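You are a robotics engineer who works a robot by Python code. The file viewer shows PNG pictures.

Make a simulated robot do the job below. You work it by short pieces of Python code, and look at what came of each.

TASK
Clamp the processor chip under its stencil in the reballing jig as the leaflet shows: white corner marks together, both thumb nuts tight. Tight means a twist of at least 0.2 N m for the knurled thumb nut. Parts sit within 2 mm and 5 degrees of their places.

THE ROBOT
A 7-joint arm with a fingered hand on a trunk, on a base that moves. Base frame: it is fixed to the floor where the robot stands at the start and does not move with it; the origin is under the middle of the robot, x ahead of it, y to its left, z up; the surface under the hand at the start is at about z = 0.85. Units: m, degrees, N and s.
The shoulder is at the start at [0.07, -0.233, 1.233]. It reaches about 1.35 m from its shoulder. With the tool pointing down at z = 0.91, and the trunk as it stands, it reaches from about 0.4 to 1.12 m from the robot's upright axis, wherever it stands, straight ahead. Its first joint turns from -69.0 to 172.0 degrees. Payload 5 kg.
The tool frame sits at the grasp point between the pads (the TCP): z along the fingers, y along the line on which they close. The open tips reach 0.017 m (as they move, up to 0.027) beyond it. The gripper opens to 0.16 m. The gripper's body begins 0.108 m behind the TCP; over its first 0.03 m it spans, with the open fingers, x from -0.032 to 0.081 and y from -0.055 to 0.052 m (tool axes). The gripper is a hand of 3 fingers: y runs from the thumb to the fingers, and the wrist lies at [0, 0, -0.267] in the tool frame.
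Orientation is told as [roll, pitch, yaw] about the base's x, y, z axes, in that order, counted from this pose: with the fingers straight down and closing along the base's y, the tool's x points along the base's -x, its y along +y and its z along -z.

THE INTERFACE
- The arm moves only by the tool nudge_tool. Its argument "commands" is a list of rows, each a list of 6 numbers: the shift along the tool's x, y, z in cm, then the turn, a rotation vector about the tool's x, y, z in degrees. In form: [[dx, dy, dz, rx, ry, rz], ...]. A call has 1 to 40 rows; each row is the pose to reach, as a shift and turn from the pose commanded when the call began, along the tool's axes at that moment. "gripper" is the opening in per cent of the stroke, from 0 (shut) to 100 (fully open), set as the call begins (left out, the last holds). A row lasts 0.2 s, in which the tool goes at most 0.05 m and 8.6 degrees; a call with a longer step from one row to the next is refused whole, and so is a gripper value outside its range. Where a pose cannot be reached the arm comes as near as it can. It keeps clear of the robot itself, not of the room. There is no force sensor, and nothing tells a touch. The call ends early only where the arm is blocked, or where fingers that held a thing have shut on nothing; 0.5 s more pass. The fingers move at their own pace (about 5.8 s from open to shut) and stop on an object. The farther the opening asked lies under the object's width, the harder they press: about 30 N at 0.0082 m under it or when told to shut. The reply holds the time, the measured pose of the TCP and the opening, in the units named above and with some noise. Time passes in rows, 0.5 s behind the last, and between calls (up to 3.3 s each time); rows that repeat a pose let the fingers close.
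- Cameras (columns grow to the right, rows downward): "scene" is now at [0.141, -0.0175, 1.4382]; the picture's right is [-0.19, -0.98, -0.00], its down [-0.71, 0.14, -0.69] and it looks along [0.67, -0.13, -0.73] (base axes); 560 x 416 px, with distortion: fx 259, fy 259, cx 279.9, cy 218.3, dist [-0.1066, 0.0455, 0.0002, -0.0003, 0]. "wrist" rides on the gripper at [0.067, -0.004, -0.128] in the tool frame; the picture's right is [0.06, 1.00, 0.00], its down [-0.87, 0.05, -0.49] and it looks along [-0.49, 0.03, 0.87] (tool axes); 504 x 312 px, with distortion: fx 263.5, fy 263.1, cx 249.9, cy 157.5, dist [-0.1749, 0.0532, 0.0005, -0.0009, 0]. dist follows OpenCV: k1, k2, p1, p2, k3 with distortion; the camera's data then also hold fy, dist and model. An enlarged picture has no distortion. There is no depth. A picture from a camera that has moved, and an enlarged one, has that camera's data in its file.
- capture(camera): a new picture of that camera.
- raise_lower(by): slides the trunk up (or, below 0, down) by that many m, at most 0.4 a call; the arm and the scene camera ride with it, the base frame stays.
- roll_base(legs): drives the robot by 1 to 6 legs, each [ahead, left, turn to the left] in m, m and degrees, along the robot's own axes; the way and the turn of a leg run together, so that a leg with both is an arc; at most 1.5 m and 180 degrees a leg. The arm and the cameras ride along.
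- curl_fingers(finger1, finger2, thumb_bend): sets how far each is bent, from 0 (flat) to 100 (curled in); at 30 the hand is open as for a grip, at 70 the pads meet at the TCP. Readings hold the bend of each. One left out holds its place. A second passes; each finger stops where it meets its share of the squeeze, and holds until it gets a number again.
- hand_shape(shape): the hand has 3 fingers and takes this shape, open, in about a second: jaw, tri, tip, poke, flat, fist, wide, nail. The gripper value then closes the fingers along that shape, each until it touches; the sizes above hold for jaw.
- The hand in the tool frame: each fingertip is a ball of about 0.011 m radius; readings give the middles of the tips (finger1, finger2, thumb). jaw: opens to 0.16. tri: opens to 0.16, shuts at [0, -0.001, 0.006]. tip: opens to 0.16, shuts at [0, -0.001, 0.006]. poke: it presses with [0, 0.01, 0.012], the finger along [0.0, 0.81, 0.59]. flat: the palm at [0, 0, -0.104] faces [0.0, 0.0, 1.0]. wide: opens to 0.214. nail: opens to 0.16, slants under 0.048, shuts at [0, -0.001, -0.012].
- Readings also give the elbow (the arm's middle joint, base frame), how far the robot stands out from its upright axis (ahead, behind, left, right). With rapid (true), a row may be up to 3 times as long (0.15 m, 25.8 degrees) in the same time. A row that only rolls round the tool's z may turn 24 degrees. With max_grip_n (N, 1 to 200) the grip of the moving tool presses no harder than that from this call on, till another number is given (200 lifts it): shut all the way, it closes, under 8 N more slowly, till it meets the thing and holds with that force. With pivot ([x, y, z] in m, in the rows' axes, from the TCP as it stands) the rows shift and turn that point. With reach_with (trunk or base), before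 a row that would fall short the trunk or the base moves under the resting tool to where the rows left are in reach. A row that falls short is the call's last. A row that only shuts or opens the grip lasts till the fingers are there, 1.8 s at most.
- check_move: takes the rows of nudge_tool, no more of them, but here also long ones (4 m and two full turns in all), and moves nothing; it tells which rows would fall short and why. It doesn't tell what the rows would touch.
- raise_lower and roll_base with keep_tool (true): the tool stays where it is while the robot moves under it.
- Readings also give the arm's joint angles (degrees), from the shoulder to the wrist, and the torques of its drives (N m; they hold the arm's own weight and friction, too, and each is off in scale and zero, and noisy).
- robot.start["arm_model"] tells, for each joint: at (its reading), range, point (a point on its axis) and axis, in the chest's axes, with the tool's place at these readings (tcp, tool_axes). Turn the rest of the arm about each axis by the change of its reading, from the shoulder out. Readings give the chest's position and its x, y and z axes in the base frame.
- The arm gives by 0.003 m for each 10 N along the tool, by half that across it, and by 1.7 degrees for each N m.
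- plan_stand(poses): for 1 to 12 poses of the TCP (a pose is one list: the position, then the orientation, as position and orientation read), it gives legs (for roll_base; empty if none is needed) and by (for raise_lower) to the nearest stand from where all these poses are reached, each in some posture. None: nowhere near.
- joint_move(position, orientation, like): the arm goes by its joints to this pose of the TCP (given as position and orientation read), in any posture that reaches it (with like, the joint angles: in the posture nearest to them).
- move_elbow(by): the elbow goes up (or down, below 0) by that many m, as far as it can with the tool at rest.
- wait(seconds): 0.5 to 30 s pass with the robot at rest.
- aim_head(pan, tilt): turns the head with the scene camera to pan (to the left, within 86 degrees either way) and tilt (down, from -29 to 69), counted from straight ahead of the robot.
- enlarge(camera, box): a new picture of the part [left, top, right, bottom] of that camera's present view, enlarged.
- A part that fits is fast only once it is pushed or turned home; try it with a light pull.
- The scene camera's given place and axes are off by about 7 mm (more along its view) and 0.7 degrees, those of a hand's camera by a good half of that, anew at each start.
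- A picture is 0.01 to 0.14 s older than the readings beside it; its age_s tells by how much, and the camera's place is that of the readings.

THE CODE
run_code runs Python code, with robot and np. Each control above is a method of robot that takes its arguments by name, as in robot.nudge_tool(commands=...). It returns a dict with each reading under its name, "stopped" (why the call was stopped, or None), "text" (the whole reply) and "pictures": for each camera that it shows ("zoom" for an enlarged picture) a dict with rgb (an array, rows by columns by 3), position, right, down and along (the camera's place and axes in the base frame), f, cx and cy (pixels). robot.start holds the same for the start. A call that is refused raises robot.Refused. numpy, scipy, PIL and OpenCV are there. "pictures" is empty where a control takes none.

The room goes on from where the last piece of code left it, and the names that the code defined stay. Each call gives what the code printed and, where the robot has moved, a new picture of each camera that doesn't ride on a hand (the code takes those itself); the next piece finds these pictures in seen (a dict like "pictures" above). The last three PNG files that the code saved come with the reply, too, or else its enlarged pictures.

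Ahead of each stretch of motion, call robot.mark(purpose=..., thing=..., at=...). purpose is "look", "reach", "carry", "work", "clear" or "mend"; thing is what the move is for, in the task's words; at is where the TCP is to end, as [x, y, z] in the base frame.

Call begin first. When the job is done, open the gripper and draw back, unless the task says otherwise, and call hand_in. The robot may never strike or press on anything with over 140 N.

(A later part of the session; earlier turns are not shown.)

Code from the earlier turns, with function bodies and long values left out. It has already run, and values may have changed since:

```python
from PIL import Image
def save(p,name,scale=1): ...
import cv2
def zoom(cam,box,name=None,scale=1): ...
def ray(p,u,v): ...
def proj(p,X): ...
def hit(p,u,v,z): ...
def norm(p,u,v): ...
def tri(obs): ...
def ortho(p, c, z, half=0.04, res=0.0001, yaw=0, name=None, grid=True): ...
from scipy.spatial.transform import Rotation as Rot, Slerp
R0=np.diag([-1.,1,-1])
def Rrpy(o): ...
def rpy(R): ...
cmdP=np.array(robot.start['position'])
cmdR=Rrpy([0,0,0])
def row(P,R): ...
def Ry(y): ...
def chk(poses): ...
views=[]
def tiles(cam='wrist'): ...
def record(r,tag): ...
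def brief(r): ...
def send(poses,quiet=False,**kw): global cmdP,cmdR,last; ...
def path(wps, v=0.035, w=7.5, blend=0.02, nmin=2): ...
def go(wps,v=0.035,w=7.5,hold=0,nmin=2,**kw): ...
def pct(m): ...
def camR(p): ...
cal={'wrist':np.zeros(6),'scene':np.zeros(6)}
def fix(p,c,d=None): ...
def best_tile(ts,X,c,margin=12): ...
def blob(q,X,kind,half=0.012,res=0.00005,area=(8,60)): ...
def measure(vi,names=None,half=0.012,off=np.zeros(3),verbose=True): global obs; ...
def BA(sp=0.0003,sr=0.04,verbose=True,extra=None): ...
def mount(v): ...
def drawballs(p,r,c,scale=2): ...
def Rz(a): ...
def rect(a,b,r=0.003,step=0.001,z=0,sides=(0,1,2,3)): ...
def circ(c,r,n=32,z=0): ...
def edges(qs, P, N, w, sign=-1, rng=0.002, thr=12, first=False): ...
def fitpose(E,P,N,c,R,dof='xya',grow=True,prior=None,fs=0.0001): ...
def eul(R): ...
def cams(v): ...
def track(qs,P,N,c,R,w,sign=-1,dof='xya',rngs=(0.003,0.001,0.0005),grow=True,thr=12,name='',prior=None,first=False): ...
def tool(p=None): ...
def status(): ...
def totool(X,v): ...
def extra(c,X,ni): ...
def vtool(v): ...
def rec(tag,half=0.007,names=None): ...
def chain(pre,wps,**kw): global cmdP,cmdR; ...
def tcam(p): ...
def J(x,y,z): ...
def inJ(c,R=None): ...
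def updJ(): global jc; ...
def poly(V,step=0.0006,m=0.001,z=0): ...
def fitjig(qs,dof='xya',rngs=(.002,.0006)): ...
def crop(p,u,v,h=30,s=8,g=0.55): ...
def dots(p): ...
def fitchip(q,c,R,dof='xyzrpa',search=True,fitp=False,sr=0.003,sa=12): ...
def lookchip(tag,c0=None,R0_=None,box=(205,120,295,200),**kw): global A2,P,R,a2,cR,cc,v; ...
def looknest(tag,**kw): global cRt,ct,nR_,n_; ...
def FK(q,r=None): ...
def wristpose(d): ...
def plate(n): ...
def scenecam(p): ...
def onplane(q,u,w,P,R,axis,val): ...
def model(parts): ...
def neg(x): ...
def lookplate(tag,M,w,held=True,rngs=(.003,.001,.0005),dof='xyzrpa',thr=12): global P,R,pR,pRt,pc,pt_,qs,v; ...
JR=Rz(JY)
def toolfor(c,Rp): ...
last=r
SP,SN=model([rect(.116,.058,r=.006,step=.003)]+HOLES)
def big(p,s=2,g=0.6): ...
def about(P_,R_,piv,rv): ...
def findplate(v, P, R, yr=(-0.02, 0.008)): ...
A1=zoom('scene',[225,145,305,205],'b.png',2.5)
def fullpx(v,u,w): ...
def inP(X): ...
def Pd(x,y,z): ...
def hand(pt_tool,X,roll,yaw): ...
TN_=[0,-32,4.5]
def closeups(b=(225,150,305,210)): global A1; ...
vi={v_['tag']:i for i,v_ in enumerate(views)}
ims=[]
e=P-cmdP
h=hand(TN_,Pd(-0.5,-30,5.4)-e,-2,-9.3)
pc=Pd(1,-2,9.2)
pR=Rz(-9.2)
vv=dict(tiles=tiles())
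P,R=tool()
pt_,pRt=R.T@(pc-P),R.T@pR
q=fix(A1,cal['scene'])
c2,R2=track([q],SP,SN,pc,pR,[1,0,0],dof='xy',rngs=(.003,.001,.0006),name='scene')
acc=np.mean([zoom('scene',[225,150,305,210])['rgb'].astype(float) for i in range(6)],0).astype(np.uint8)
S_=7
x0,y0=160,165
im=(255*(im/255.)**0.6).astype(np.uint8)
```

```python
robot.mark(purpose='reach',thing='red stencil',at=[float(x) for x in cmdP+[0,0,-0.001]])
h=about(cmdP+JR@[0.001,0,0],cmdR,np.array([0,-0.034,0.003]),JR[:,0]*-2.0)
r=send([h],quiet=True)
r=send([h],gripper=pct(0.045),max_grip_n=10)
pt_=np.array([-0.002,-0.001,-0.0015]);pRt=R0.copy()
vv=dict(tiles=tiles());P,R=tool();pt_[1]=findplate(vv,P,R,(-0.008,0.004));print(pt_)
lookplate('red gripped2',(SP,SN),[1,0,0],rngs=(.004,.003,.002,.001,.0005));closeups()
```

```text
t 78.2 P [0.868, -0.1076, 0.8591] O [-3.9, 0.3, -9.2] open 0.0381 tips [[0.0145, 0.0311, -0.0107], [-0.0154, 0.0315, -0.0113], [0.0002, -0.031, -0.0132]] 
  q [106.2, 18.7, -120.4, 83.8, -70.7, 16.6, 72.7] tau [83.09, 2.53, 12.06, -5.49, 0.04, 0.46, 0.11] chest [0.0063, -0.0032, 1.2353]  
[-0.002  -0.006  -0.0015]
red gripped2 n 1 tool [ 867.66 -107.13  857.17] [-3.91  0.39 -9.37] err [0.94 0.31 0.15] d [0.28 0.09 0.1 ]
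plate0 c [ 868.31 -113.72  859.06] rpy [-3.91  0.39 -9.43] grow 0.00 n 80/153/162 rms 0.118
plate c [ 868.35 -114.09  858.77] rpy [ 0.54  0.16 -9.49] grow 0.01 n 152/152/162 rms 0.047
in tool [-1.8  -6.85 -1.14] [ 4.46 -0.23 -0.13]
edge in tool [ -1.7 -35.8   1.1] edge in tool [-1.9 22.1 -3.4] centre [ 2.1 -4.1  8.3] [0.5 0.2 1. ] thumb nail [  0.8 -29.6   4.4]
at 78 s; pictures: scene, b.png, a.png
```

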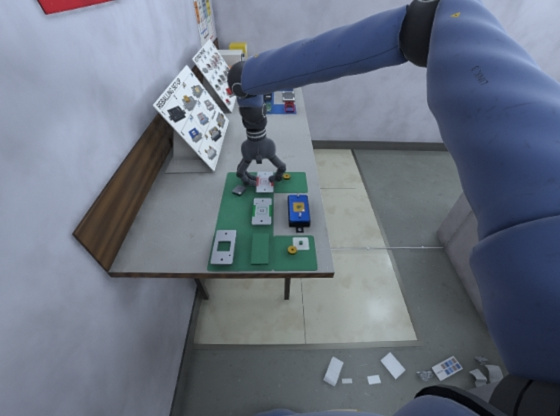

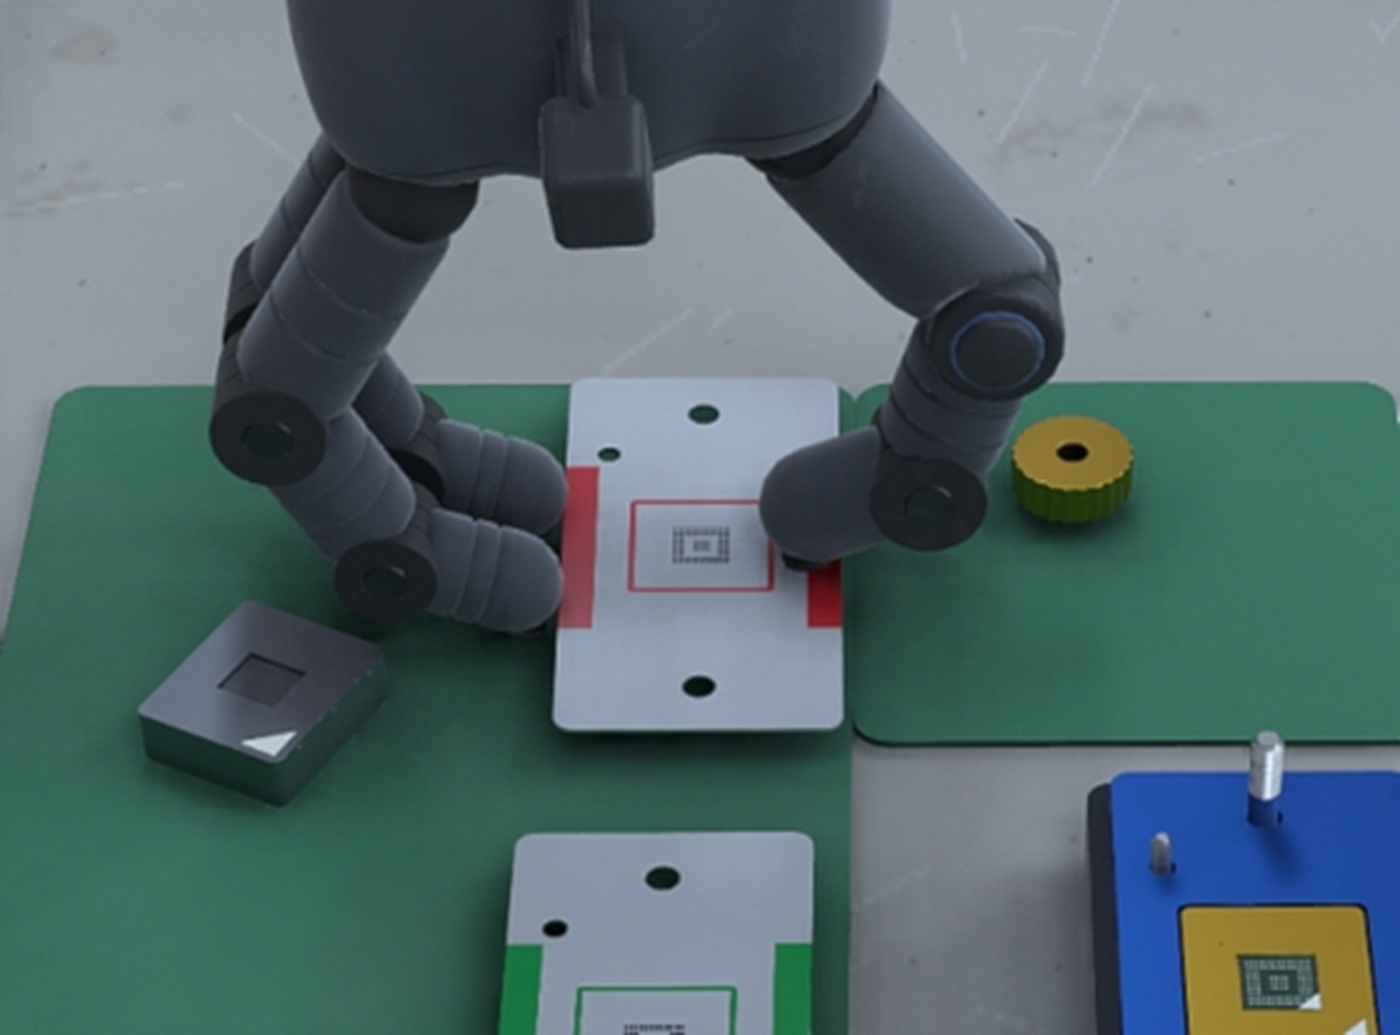

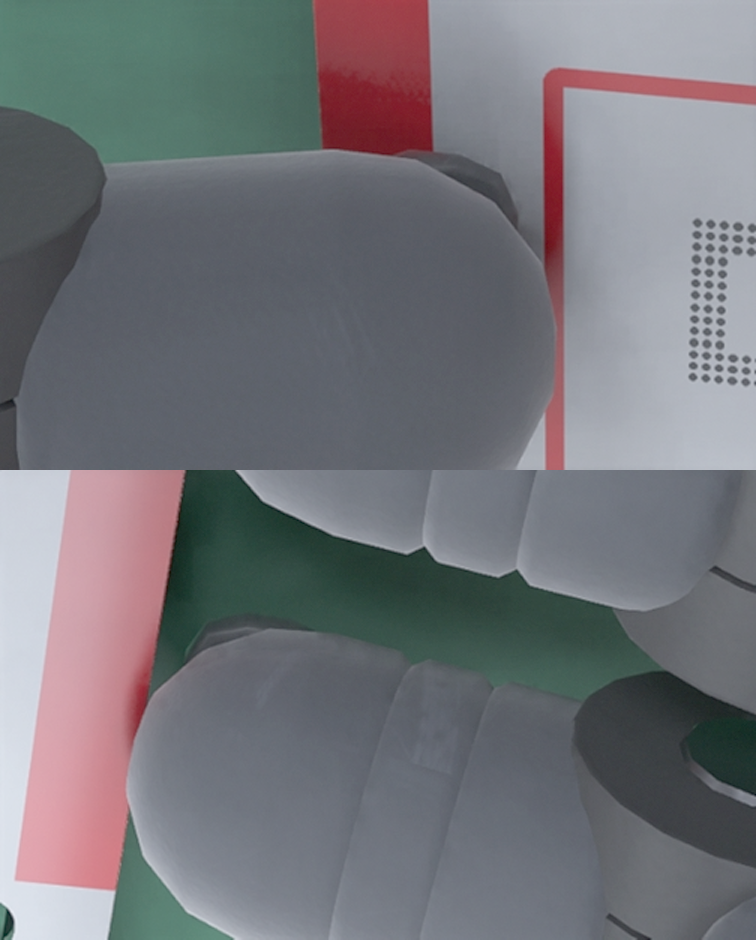

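```python
sy=eul(pR)[2];sc2=np.r_[pc[:2],0.8592]
robot.mark(purpose='mend',thing='red stencil',at=[float(x) for x in sc2+[0,0,0.011]])
r=go([(cmdP+[0,0,0.012],cmdR),(sc2+[0,0,0.04],Ry(sy))],v=0.016,quiet=True)
r=robot.hand_shape(shape='jaw');last=r
r=go([(sc2+[0,0,0.038],Ry(sy))],nmin=6,gripper=pct(0.068),max_grip_n=10,quiet=True)
r=go([(sc2+[-0.0007,0,0.024],Ry(sy))],v=0.005)
pc,pR=sc2.copy(),Rz(sy)
lookplate('red jaw',(SP,SN),[1,0,0],held=False,rngs=(.004,.003,.002,.001,.0005));closeups()
```

```text
t 85.5 P [0.8676, -0.114, 0.8831] O [0.0, 0.1, -9.8] open 0.0674 tips [[0.0151, 0.0437, 0.0064], [-0.0146, 0.044, 0.0069], [-0.0002, -0.0466, 0.005]] 
  q [107.6, 22.2, -118.8, 86.0, -69.1, 17.4, 72.7] tau [83.69, 0.72, 13.19, -5.74, 0.12, 0.14, 0.13] chest [0.0063, -0.0034, 1.2351]  
red jaw n 1 tool [ 868.05 -115.26  883.53] [ 0.07  0.17 -9.68] err [ 0.4  -1.17  0.33] d [ 1.64 -0.23  0.08]
plate0 c [ 868.43 -114.68  859.2 ] rpy [ 0.    0.   -9.44] grow 0.00 n 118/162/162 rms 0.148
plate c [ 868.27 -114.63  860.06] rpy [ 0.    0.02 -9.38] grow 0.01 n 162/162/162 rms 0.028
in tool [-0.18  0.63 23.46] [-0.07 -0.15  0.3 ]
edge in tool [ -0.3 -28.4  23.4] edge in tool [-0.  29.6 23.5] centre [ 2.1 -4.7  9.6] [0.  0.  1.1] thumb nail [  2.5 -37.3  28.5]
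at 85 s; pictures: scene, b.png, a.png
```

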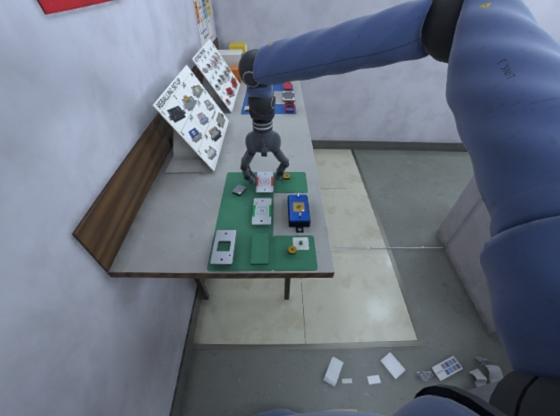

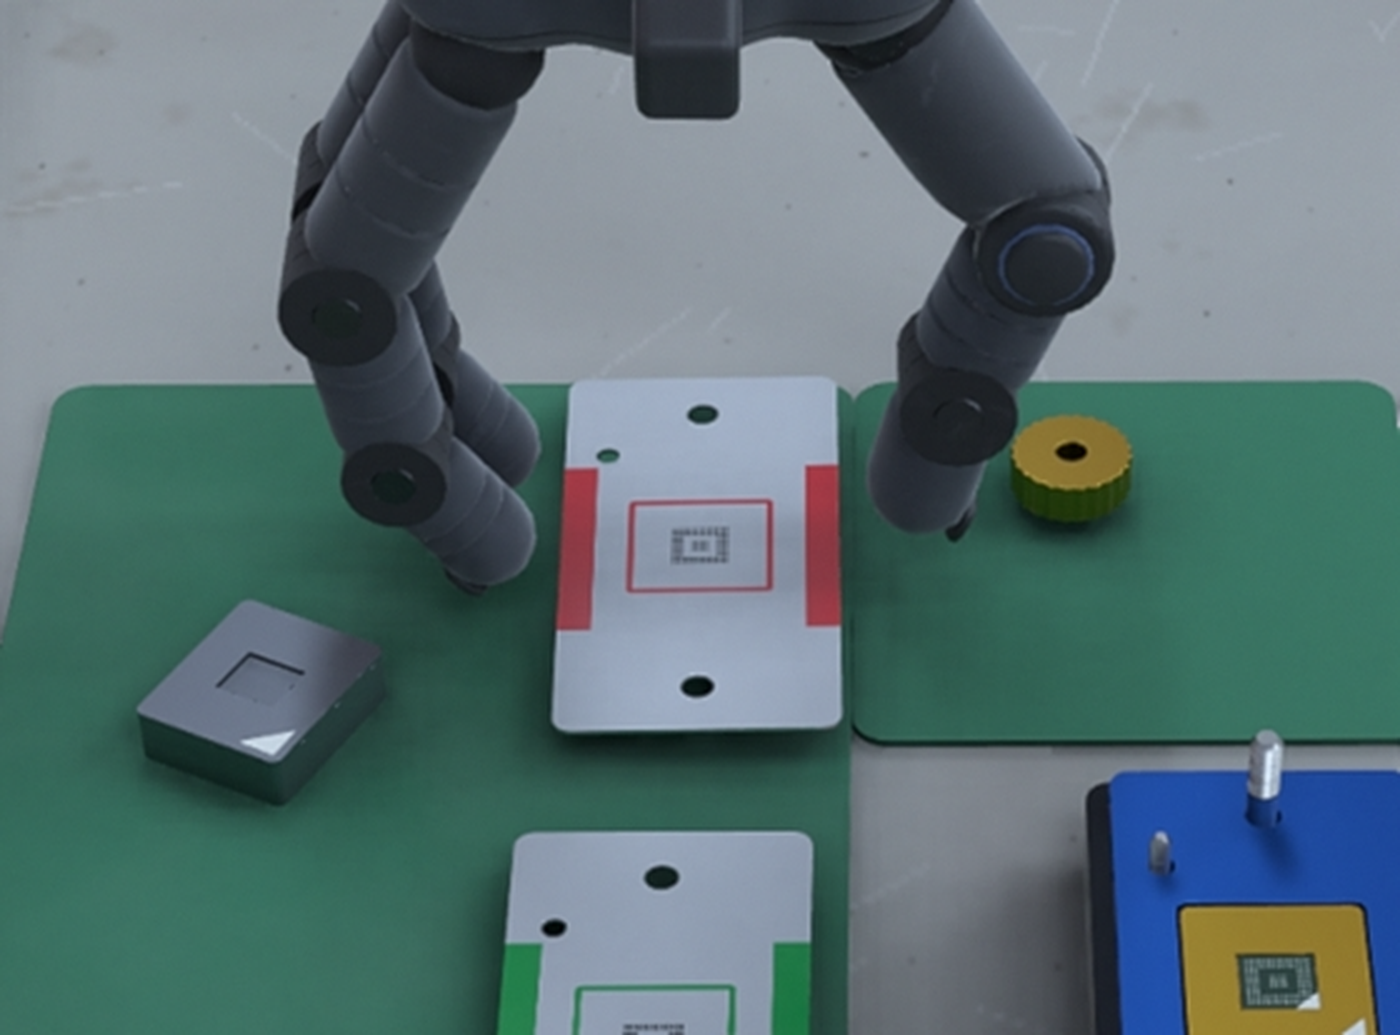

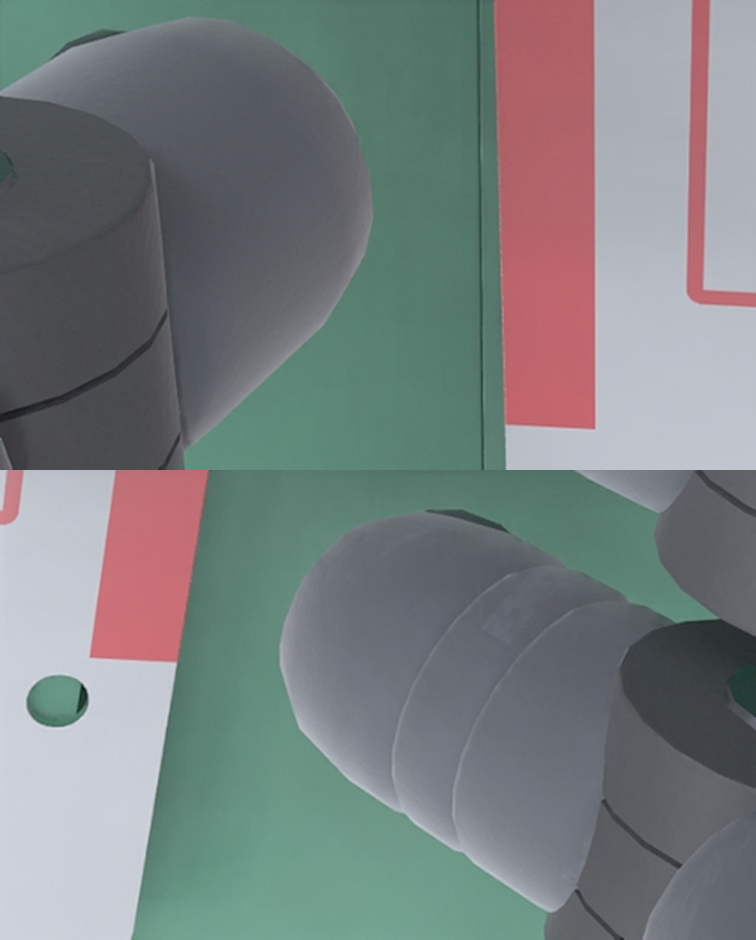

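```python
robot.mark(purpose='reach',thing='red stencil',at=[float(x) for x in sc2+[0,0,0.011]])
r=go([(cmdP+R@np.array([0,0.0008,0.0131]),Rrpy([1.2,0,-9.3]))],v=0.007)
r=send([(cmdP,cmdR)],gripper=pct(0.050),max_grip_n=10)
lookplate('red jaw gripped',(SP,SN),[1,0,0],held=False,rngs=(.004,.003,.002,.001,.0005));closeups()
```

```text
t 86.8 P [0.8689, -0.1137, 0.8715] O [0.9, 0.3, -9.7] open 0.0674 tips [[0.0151, 0.0437, 0.0064], [-0.0146, 0.044, 0.0069], [-0.0002, -0.0466, 0.005]] 
  q [106.5, 22.5, -118.6, 85.8, -68.2, 16.9, 72.5] tau [80.6, 0.87, 12.47, -3.14, -0.09, 0.37, 0.05] chest [0.0063, -0.0035, 1.2351]  
t 88.1 P [0.8703, -0.1138, 0.8729] O [0.9, 0.2, -9.7] open 0.0513 tips [[0.0152, 0.0343, 0.0051], [-0.0155, 0.0349, 0.0057], [0.0003, -0.0364, 0.0042]] 
  q [106.6, 22.5, -118.6, 85.8, -68.3, 17.0, 72.5] tau [80.27, -1.46, 11.44, -4.79, 0.04, 0.19, -0.08] chest [0.0071, -0.0032, 1.2341]  
red jaw gripped n 1 tool [ 869.08 -113.32  872.82] [ 0.8   0.16 -9.69] err [ 1.33 -0.04  2.71] d [ 0.75 -0.64 -0.3 ]
plate0 c [ 868.11 -113.52  860.06] rpy [ 0.    0.02 -9.36] grow 0.00 n 93/160/162 rms 0.137
plate c [ 868.46 -113.59  859.21] rpy [ 0.02  0.06 -9.43] grow 0.00 n 146/148/162 rms 0.040
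in tool [ 0.53 -0.56 13.6 ] [-0.78 -0.1   0.26]
edge in tool [  0.4 -29.6  13.2] edge in tool [ 0.7 28.4 14. ] centre [ 2.1 -3.6  8.7] [0.  0.1 1. ] thumb nail [  3.1 -35.2  17.4]
at 88 s; pictures: scene, b.png, a.png
```

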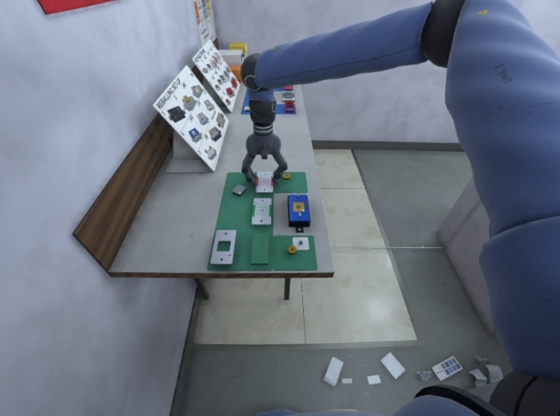

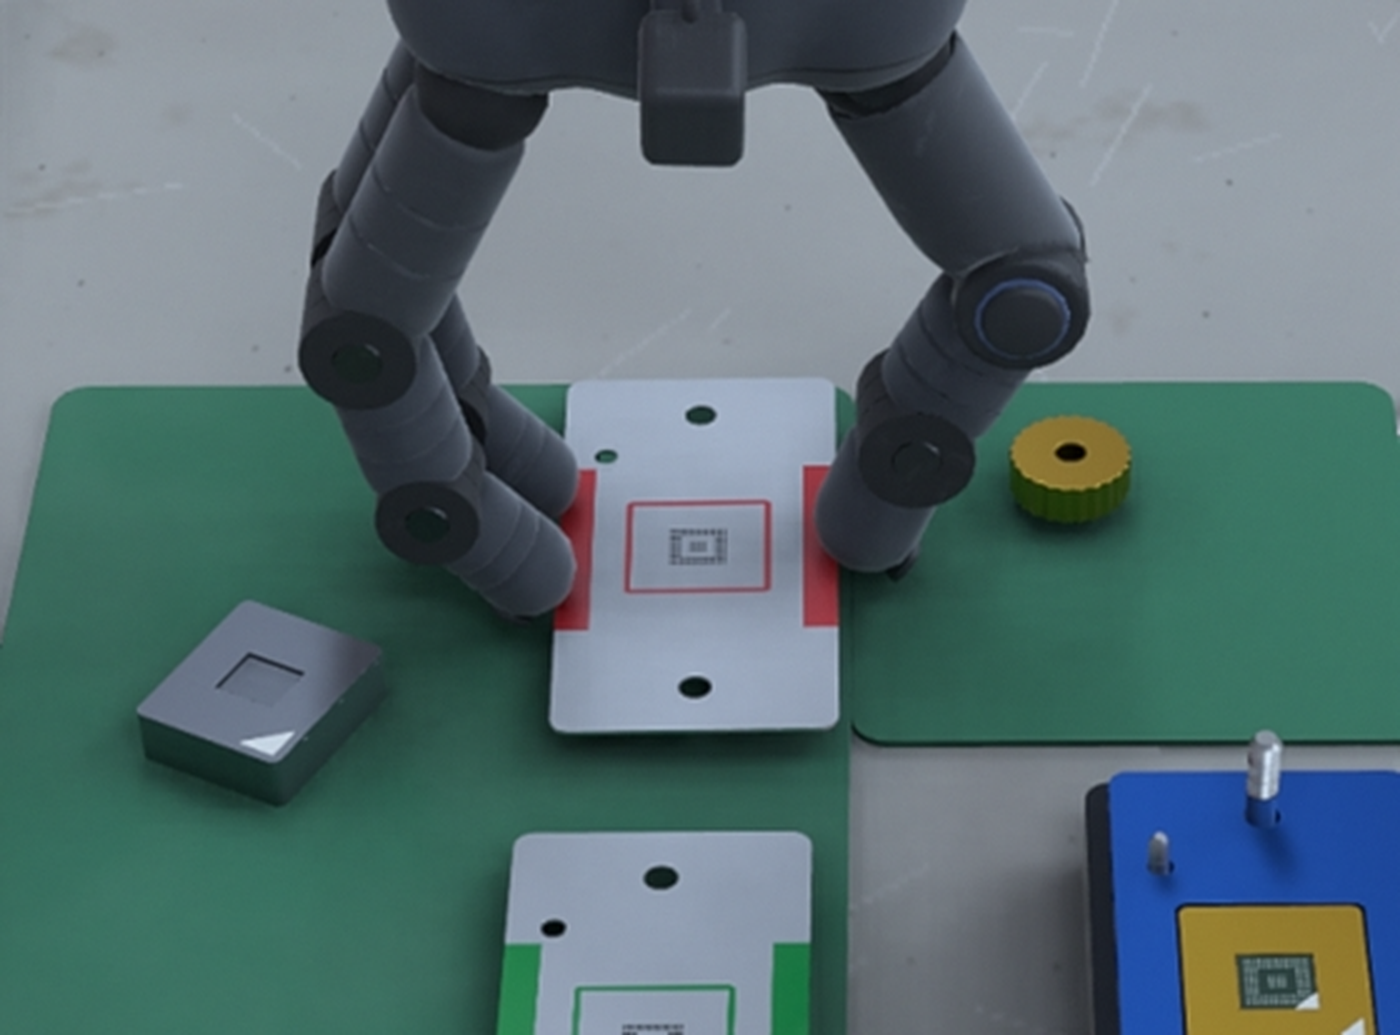

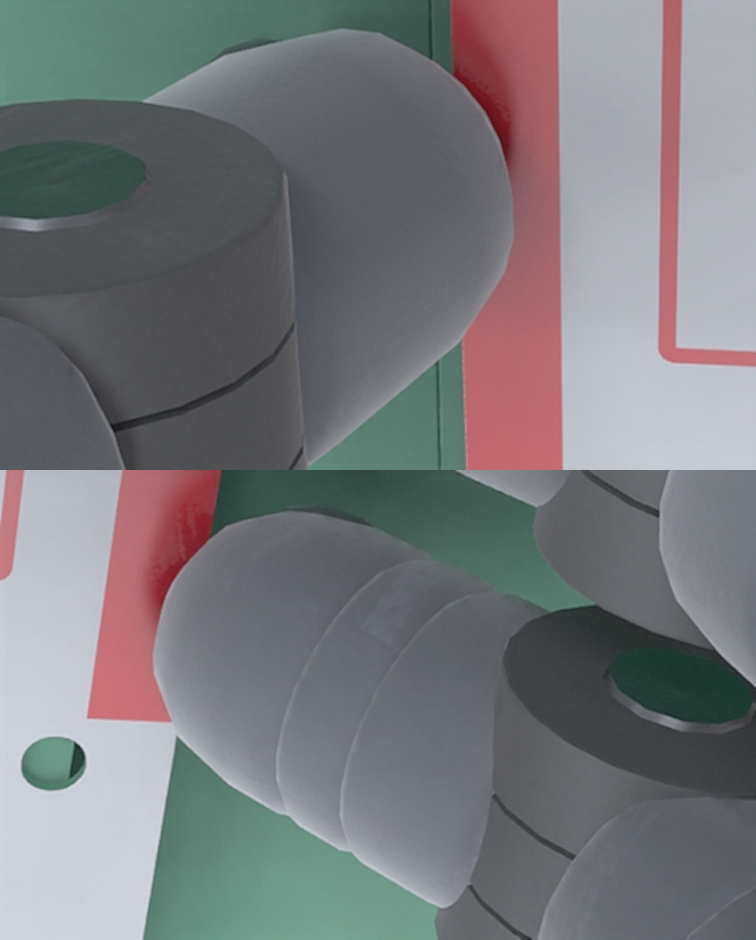

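```python
robot.mark(purpose='carry',thing='red stencil',at=[float(x) for x in J(0,0,19)])
r=send([(cmdP+[0,0,z],cmdR) for z in (0.003,0.006)])
pt_[2]+=0.001
lookplate('red jaw lifted',(SP,SN),[1,0,0],rngs=(.004,.003,.002,.001,.0005));closeups()
```

```text
t 89.0 P [0.8687, -0.113, 0.8761] O [0.8, 0.3, -9.7] open 0.0484 tips [[0.0151, 0.0339, 0.0063], [-0.015, 0.0338, 0.0056], [-0.0002, -0.0351, 0.0037]] 
  q [106.8, 22.5, -118.4, 85.9, -68.5, 17.2, 72.5] tau [84.49, 0.67, 14.13, -5.39, 0.1, 0.32, 0.14] chest [0.0058, -0.0041, 1.2347]  
red jaw lifted n 1 tool [ 869.11 -113.07  876.75] [ 0.89  0.24 -9.66] err [1.36 0.21 0.65] d [ 1.08 -0.36 -0.08]
plate0 c [ 868.12 -114.35  862.14] rpy [ 0.11  0.13 -9.4 ] grow 0.00 n 52/159/162 rms 0.084
plate c [ 868.42 -113.87  859.68] rpy [ 0.06 -0.04 -9.38] grow 0.01 n 145/146/162 rms 0.034
in tool [ 0.47 -1.17 17.05] [-0.83 -0.27  0.29]
edge in tool [  0.3 -30.2  16.6] edge in tool [ 0.6 27.8 17.5] centre [ 2.2 -3.9  9.2] [ 0.1 -0.   1.1] thumb nail [  3.1 -34.9  21.2]
at 89 s; pictures: scene, b.png, a.png
```

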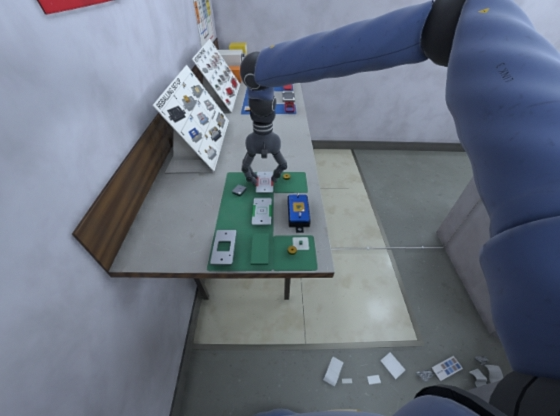

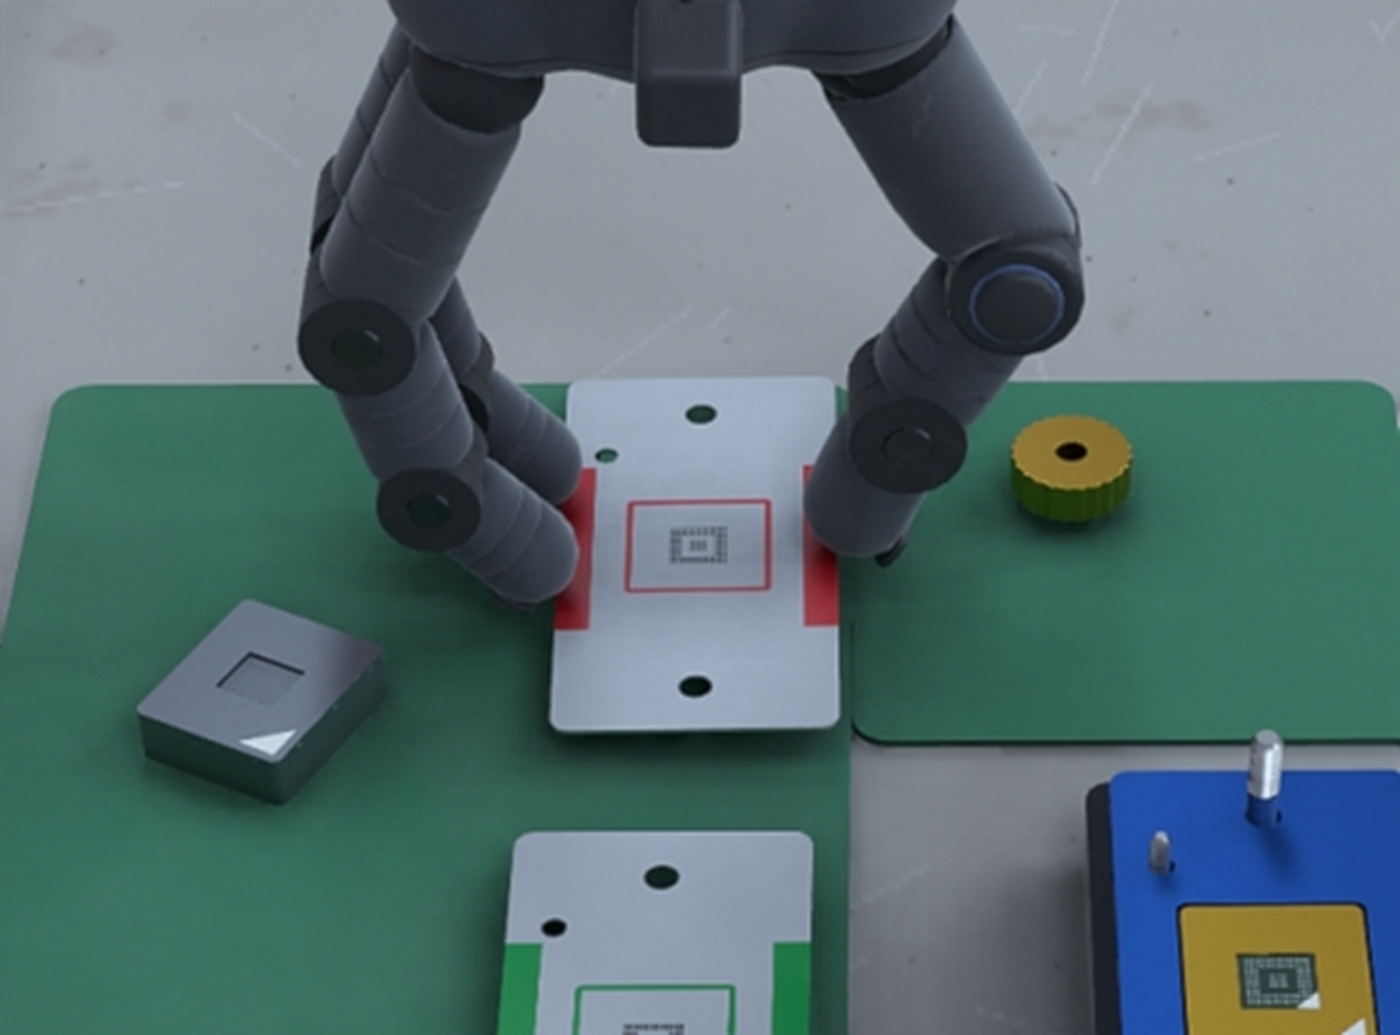

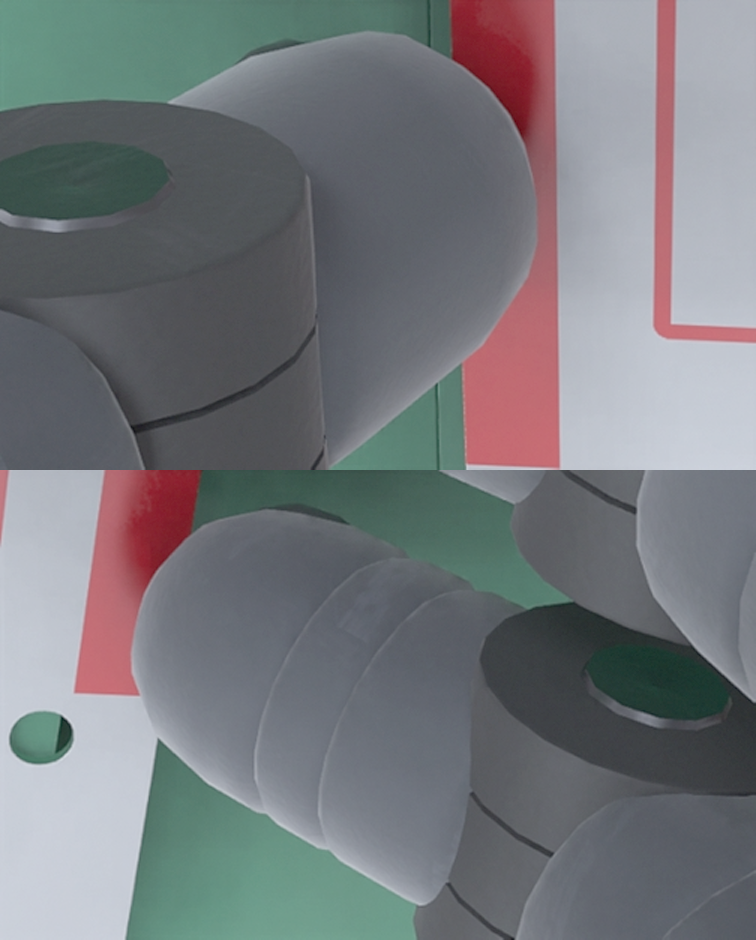

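```python
robot.mark(purpose='mend',thing='red stencil',at=[float(x) for x in cmdP+[0,0,-0.008]])
r=send([(cmdP,cmdR)],gripper=pct(0.064),quiet=True)
r=go([(cmdP+R@np.array([0.0003,-0.0005,0.0080]),Rrpy([1.9,0,-9.2]))],v=0.004,hold=1)
lookplate('red jaw low',(SP,SN),[1,0,0],held=False,rngs=(.004,.003,.002,.001,.0005));closeups()
```

```text
t 91.0 P [0.8683, -0.1123, 0.8713] O [1.6, -0.1, -9.1] open 0.0642 tips [[0.0147, 0.0423, 0.007], [-0.0151, 0.0422, 0.0059], [0.0003, -0.0454, 0.0051]] 
  q [106.7, 22.9, -118.9, 86.4, -67.1, 16.7, 72.4] tau [78.71, -0.75, 11.02, -5.69, 0.72, 0.33, 0.18] chest [0.0065, -0.0029, 1.2366]  
red jaw low n 1 tool [ 868.27 -113.16  871.96] [ 1.54 -0.15 -9.25] err [0.92 0.43 3.86] d [0.82 0.57 0.5 ]
plate0 c [ 868.57 -114.1   859.68] rpy [ 0.06 -0.04 -9.4 ] grow 0.00 n 148/162/162 rms 0.103
plate c [ 868.26 -114.08  860.17] rpy [-0.02  0.03 -9.41] grow -0.00 n 162/162/162 rms 0.032
in tool [-0.11 -1.23 11.76] [-1.56  0.17 -0.16]
edge in tool [ -0.  -30.2  11. ] edge in tool [-0.2 27.8 12.6] centre [ 2.  -4.1  9.7] [-0.   0.   1.1] thumb nail [  2.6 -35.1  16.1]
at 91 s; pictures: scene, b.png, a.png
```

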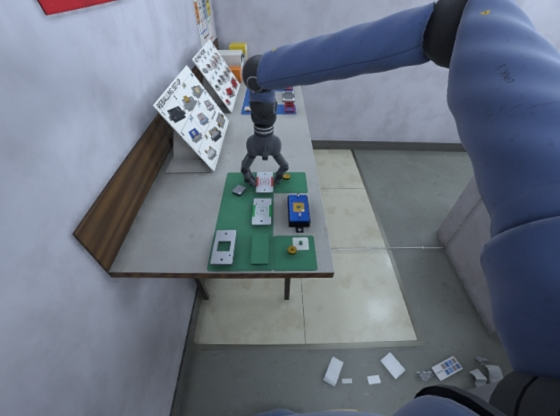

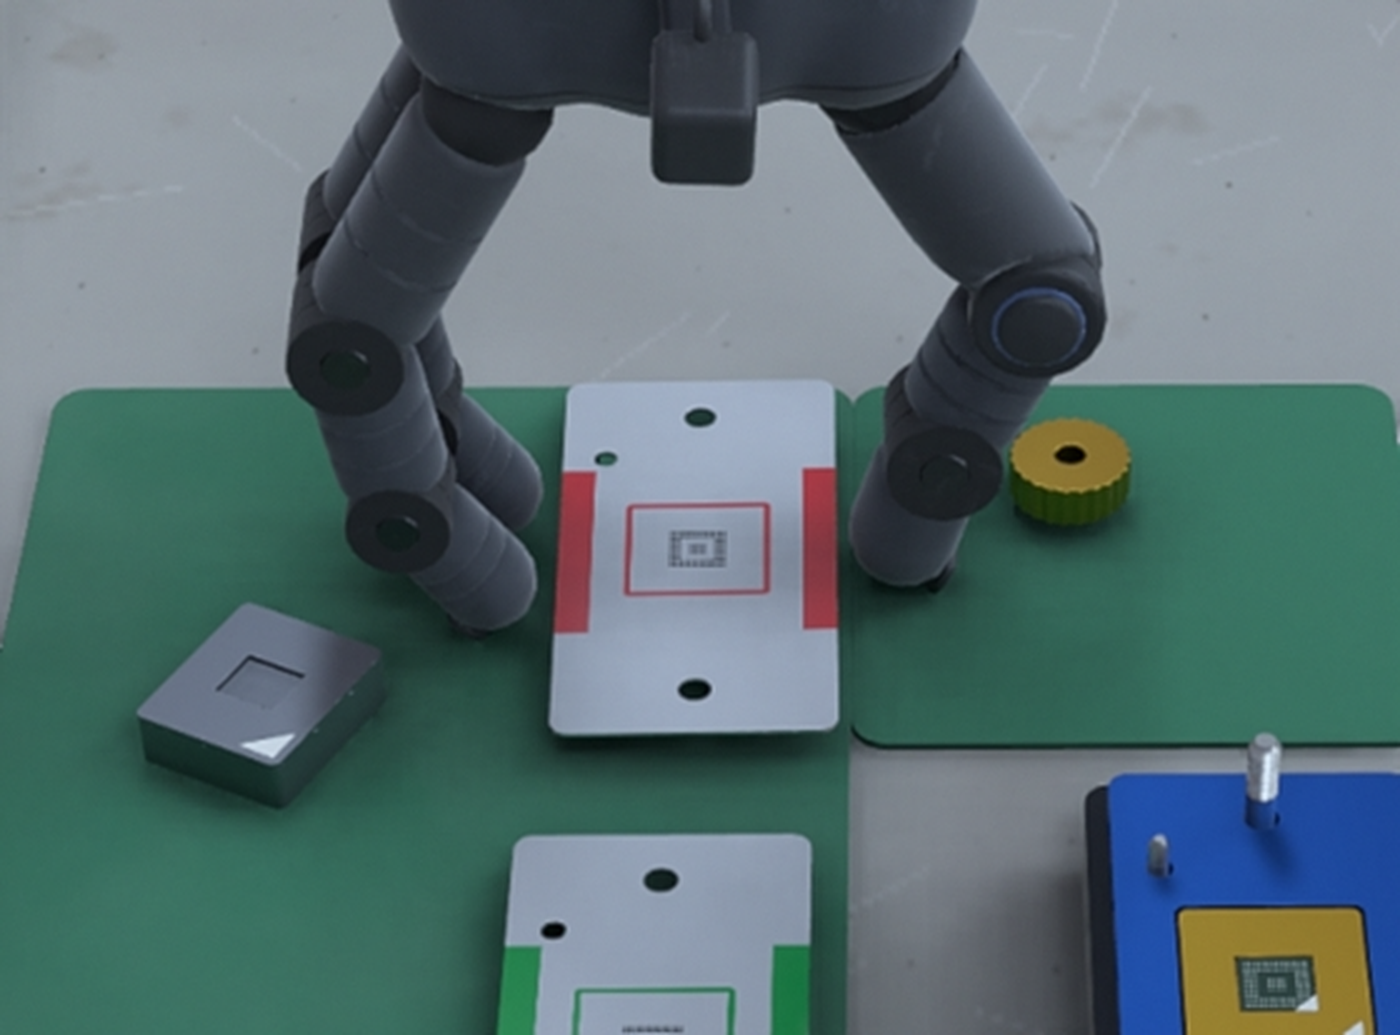

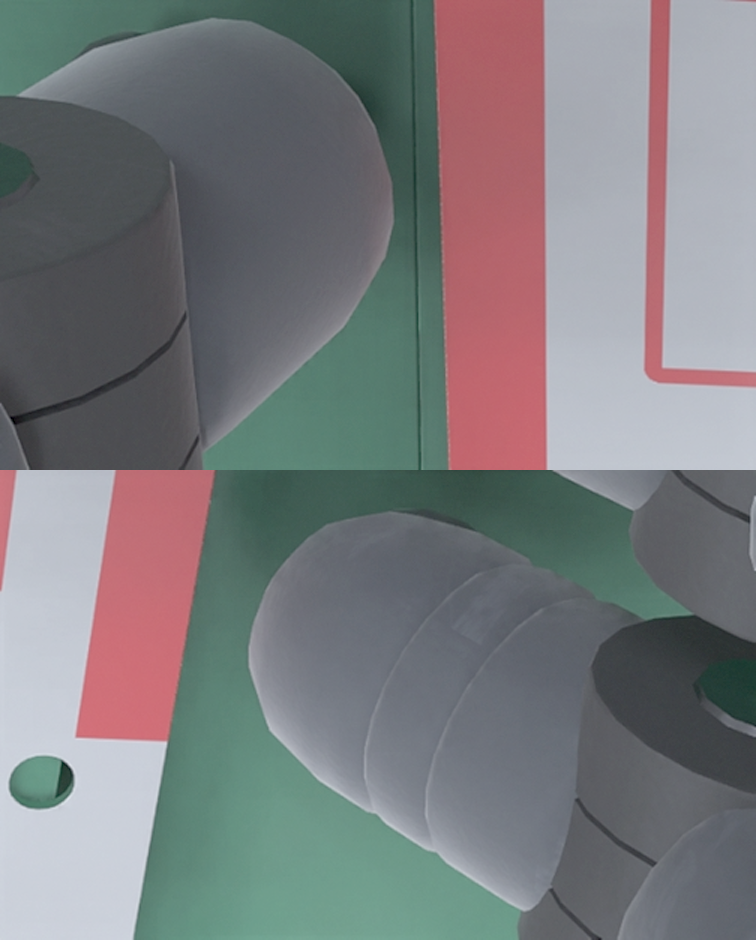

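```python
h=views[[x['tag'] for x in views].index('red jaw lifted')]['cmd'];h=(h[0]+[0,0,-0.0003],Rrpy([0.9,0,-9.2]))
robot.mark(purpose='reach',thing='red stencil',at=[float(x) for x in h[0]])
r=go([h],v=0.006,quiet=True)
r=send([h],gripper=pct(0.021),max_grip_n=6)
lookplate('red nails',(SP,SN),[1,0,0],held=False,rngs=(.004,.003,.002,.001,.0005));closeups()
```

```text
t 93.1 P [0.8686, -0.1135, 0.8754] O [0.9, 0.0, -9.2] open 0.0353 tips [[0.0153, 0.0274, 0.0057], [-0.0144, 0.0268, 0.005], [0.0003, -0.0269, 0.0044]] 
  q [107.1, 22.5, -118.9, 86.2, -67.9, 17.2, 72.4] tau [81.63, 0.25, 12.24, -4.43, 0.15, 0.23, 0.13] chest [0.0066, -0.0028, 1.2354]  
red nails n 0 tool [ 867.9  -114.03  875.53] [ 0.96  0.06 -9.26] err [ 0.15 -0.75 -0.27] d [0. 0. 0.]
plate0 c [ 867.3  -115.59  860.17] rpy [-0.02  0.03 -9.13] grow 0.00 n 43/147/162 rms 0.072
plate c [ 867.42 -115.97  858.08] rpy [ 0.36 -0.01 -9.14] grow 0.01 n 137/137/162 rms 0.029
in tool [ 0.14 -2.29 17.42] [-0.6  -0.07  0.12]
edge in tool [  0.1 -31.3  17.1] edge in tool [ 0.2 26.7 17.7] centre [ 1.5 -6.1  7.6] [ 0.4 -0.   1.3] thumb nail [  2.3 -36.1  20. ]
at 93 s; pictures: scene, b.png, a.png
```

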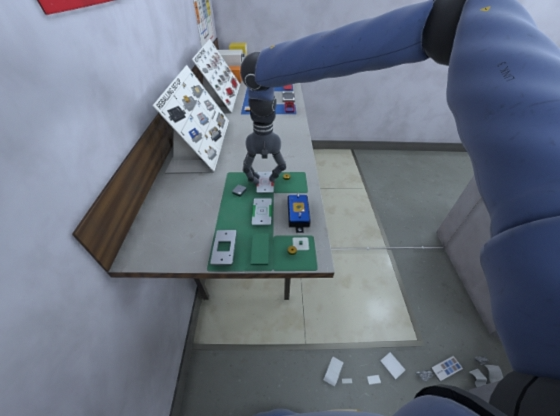

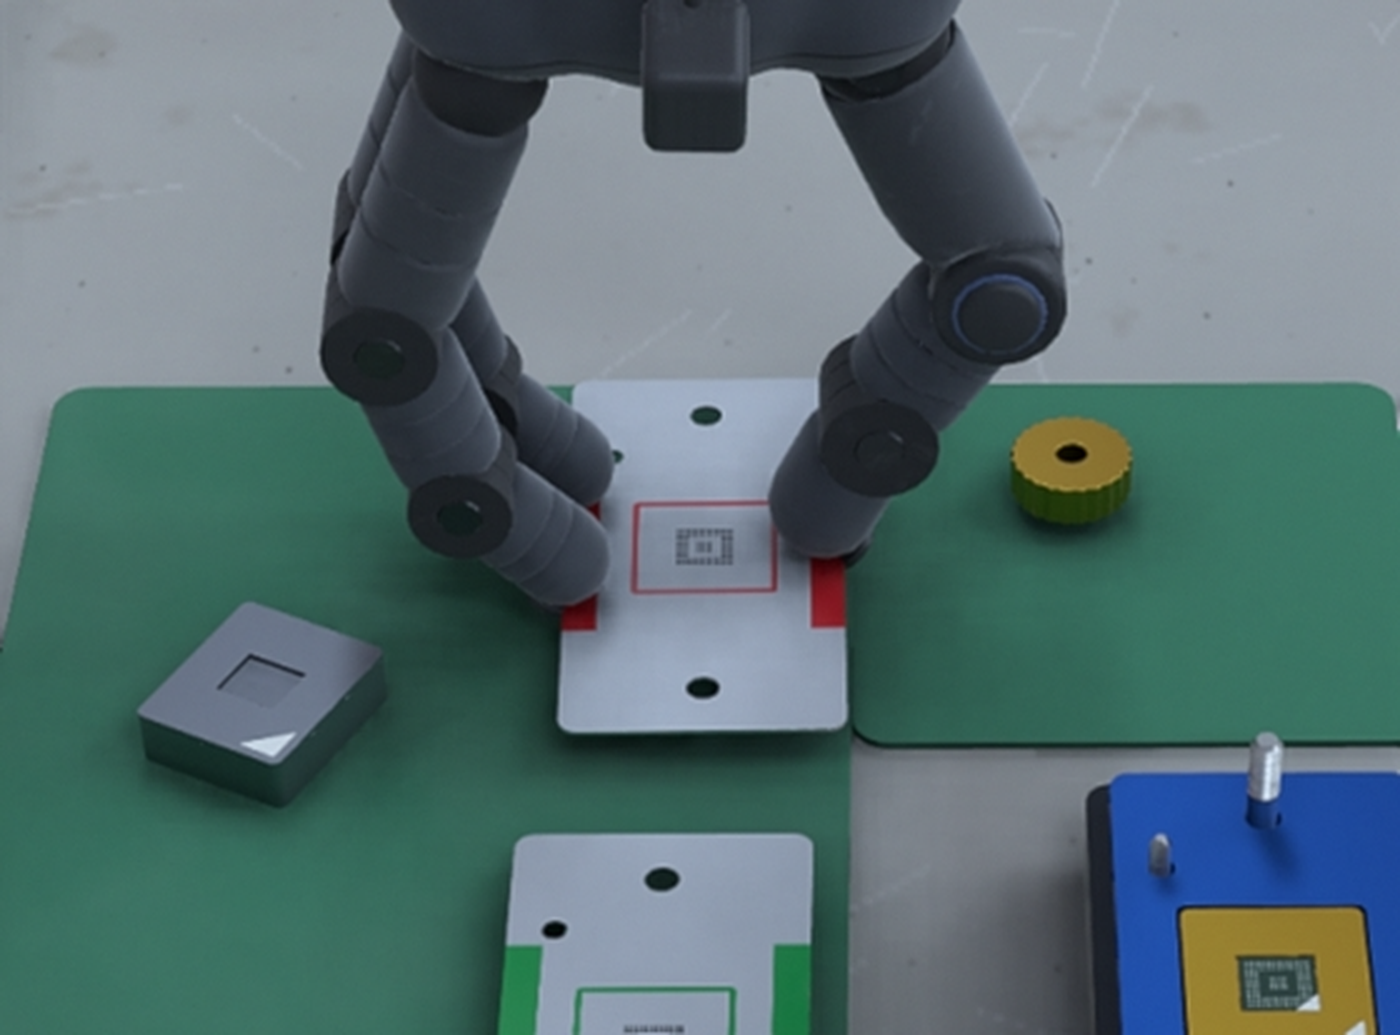

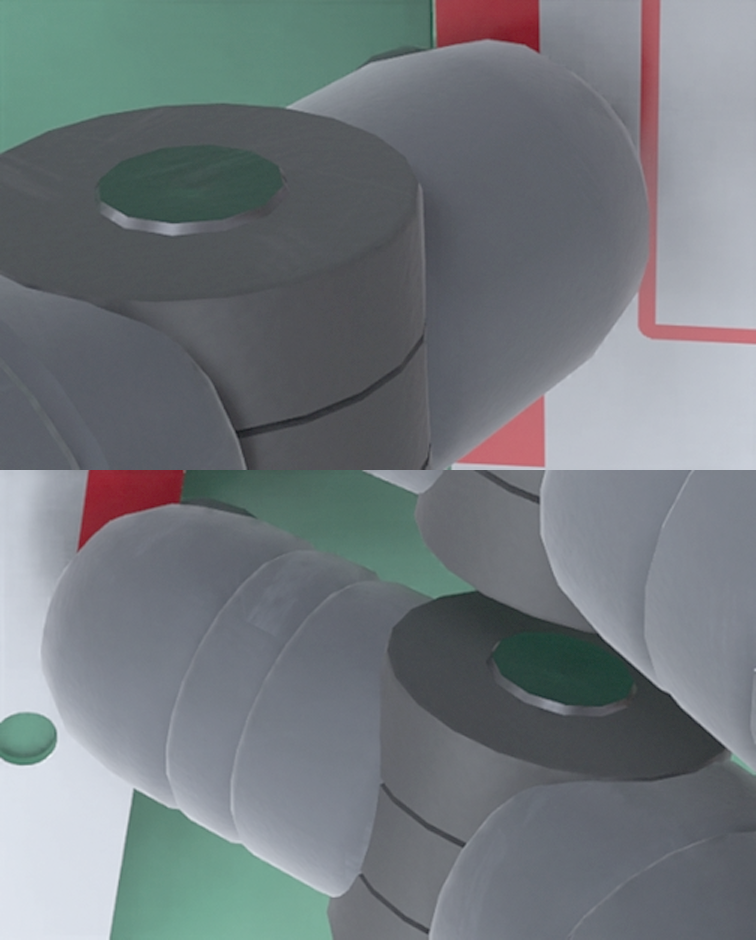

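```python
robot.mark(purpose='carry',thing='red stencil',at=[float(x) for x in J(0,2,26)])
r=send([(cmdP+[0,0,z],cmdR) for z in (0.002,0.005,0.007)])
lookplate('red nails lifted',(SP,SN),[1,0,0],rngs=(.004,.003,.002,.001,.0005));closeups()
```

```text
t 94.0 P [0.8678, -0.113, 0.8822] O [1.0, -0.1, -9.2] open 0.0353 tips [[0.0153, 0.0274, 0.0057], [-0.0144, 0.0268, 0.005], [0.0003, -0.0269, 0.0044]] 
  q [107.5, 22.7, -118.7, 86.4, -68.3, 17.4, 72.3] tau [84.27, 1.13, 13.3, -4.23, 0.25, 0.21, 0.13] chest [0.0067, -0.0029, 1.2354]  
red nails lifted n 1 tool [ 868.52 -114.08  883.91] [ 1.02  0.04 -9.25] err [ 0.77 -0.8   1.1 ] d [-0.22  0.19  0.08]
plate0 c [ 868.01 -116.06  866.45] rpy [ 0.42 -0.03 -9.16] grow 0.00 n 136/153/162 rms 0.073
plate c [ 868.03 -116.06  866.49] rpy [ 0.45  0.08 -9.16] grow 0.00 n 137/137/162 rms 0.039
in tool [ 0.15 -2.35 17.38] [-0.57  0.04  0.09]
edge in tool [  0.1 -31.3  17.1] edge in tool [ 0.2 26.7 17.7] centre [ 2.2 -6.1 16. ] [0.4 0.1 1.3] thumb nail [  3.  -36.   28.3]
at 94 s; pictures: scene, b.png, a.png
```

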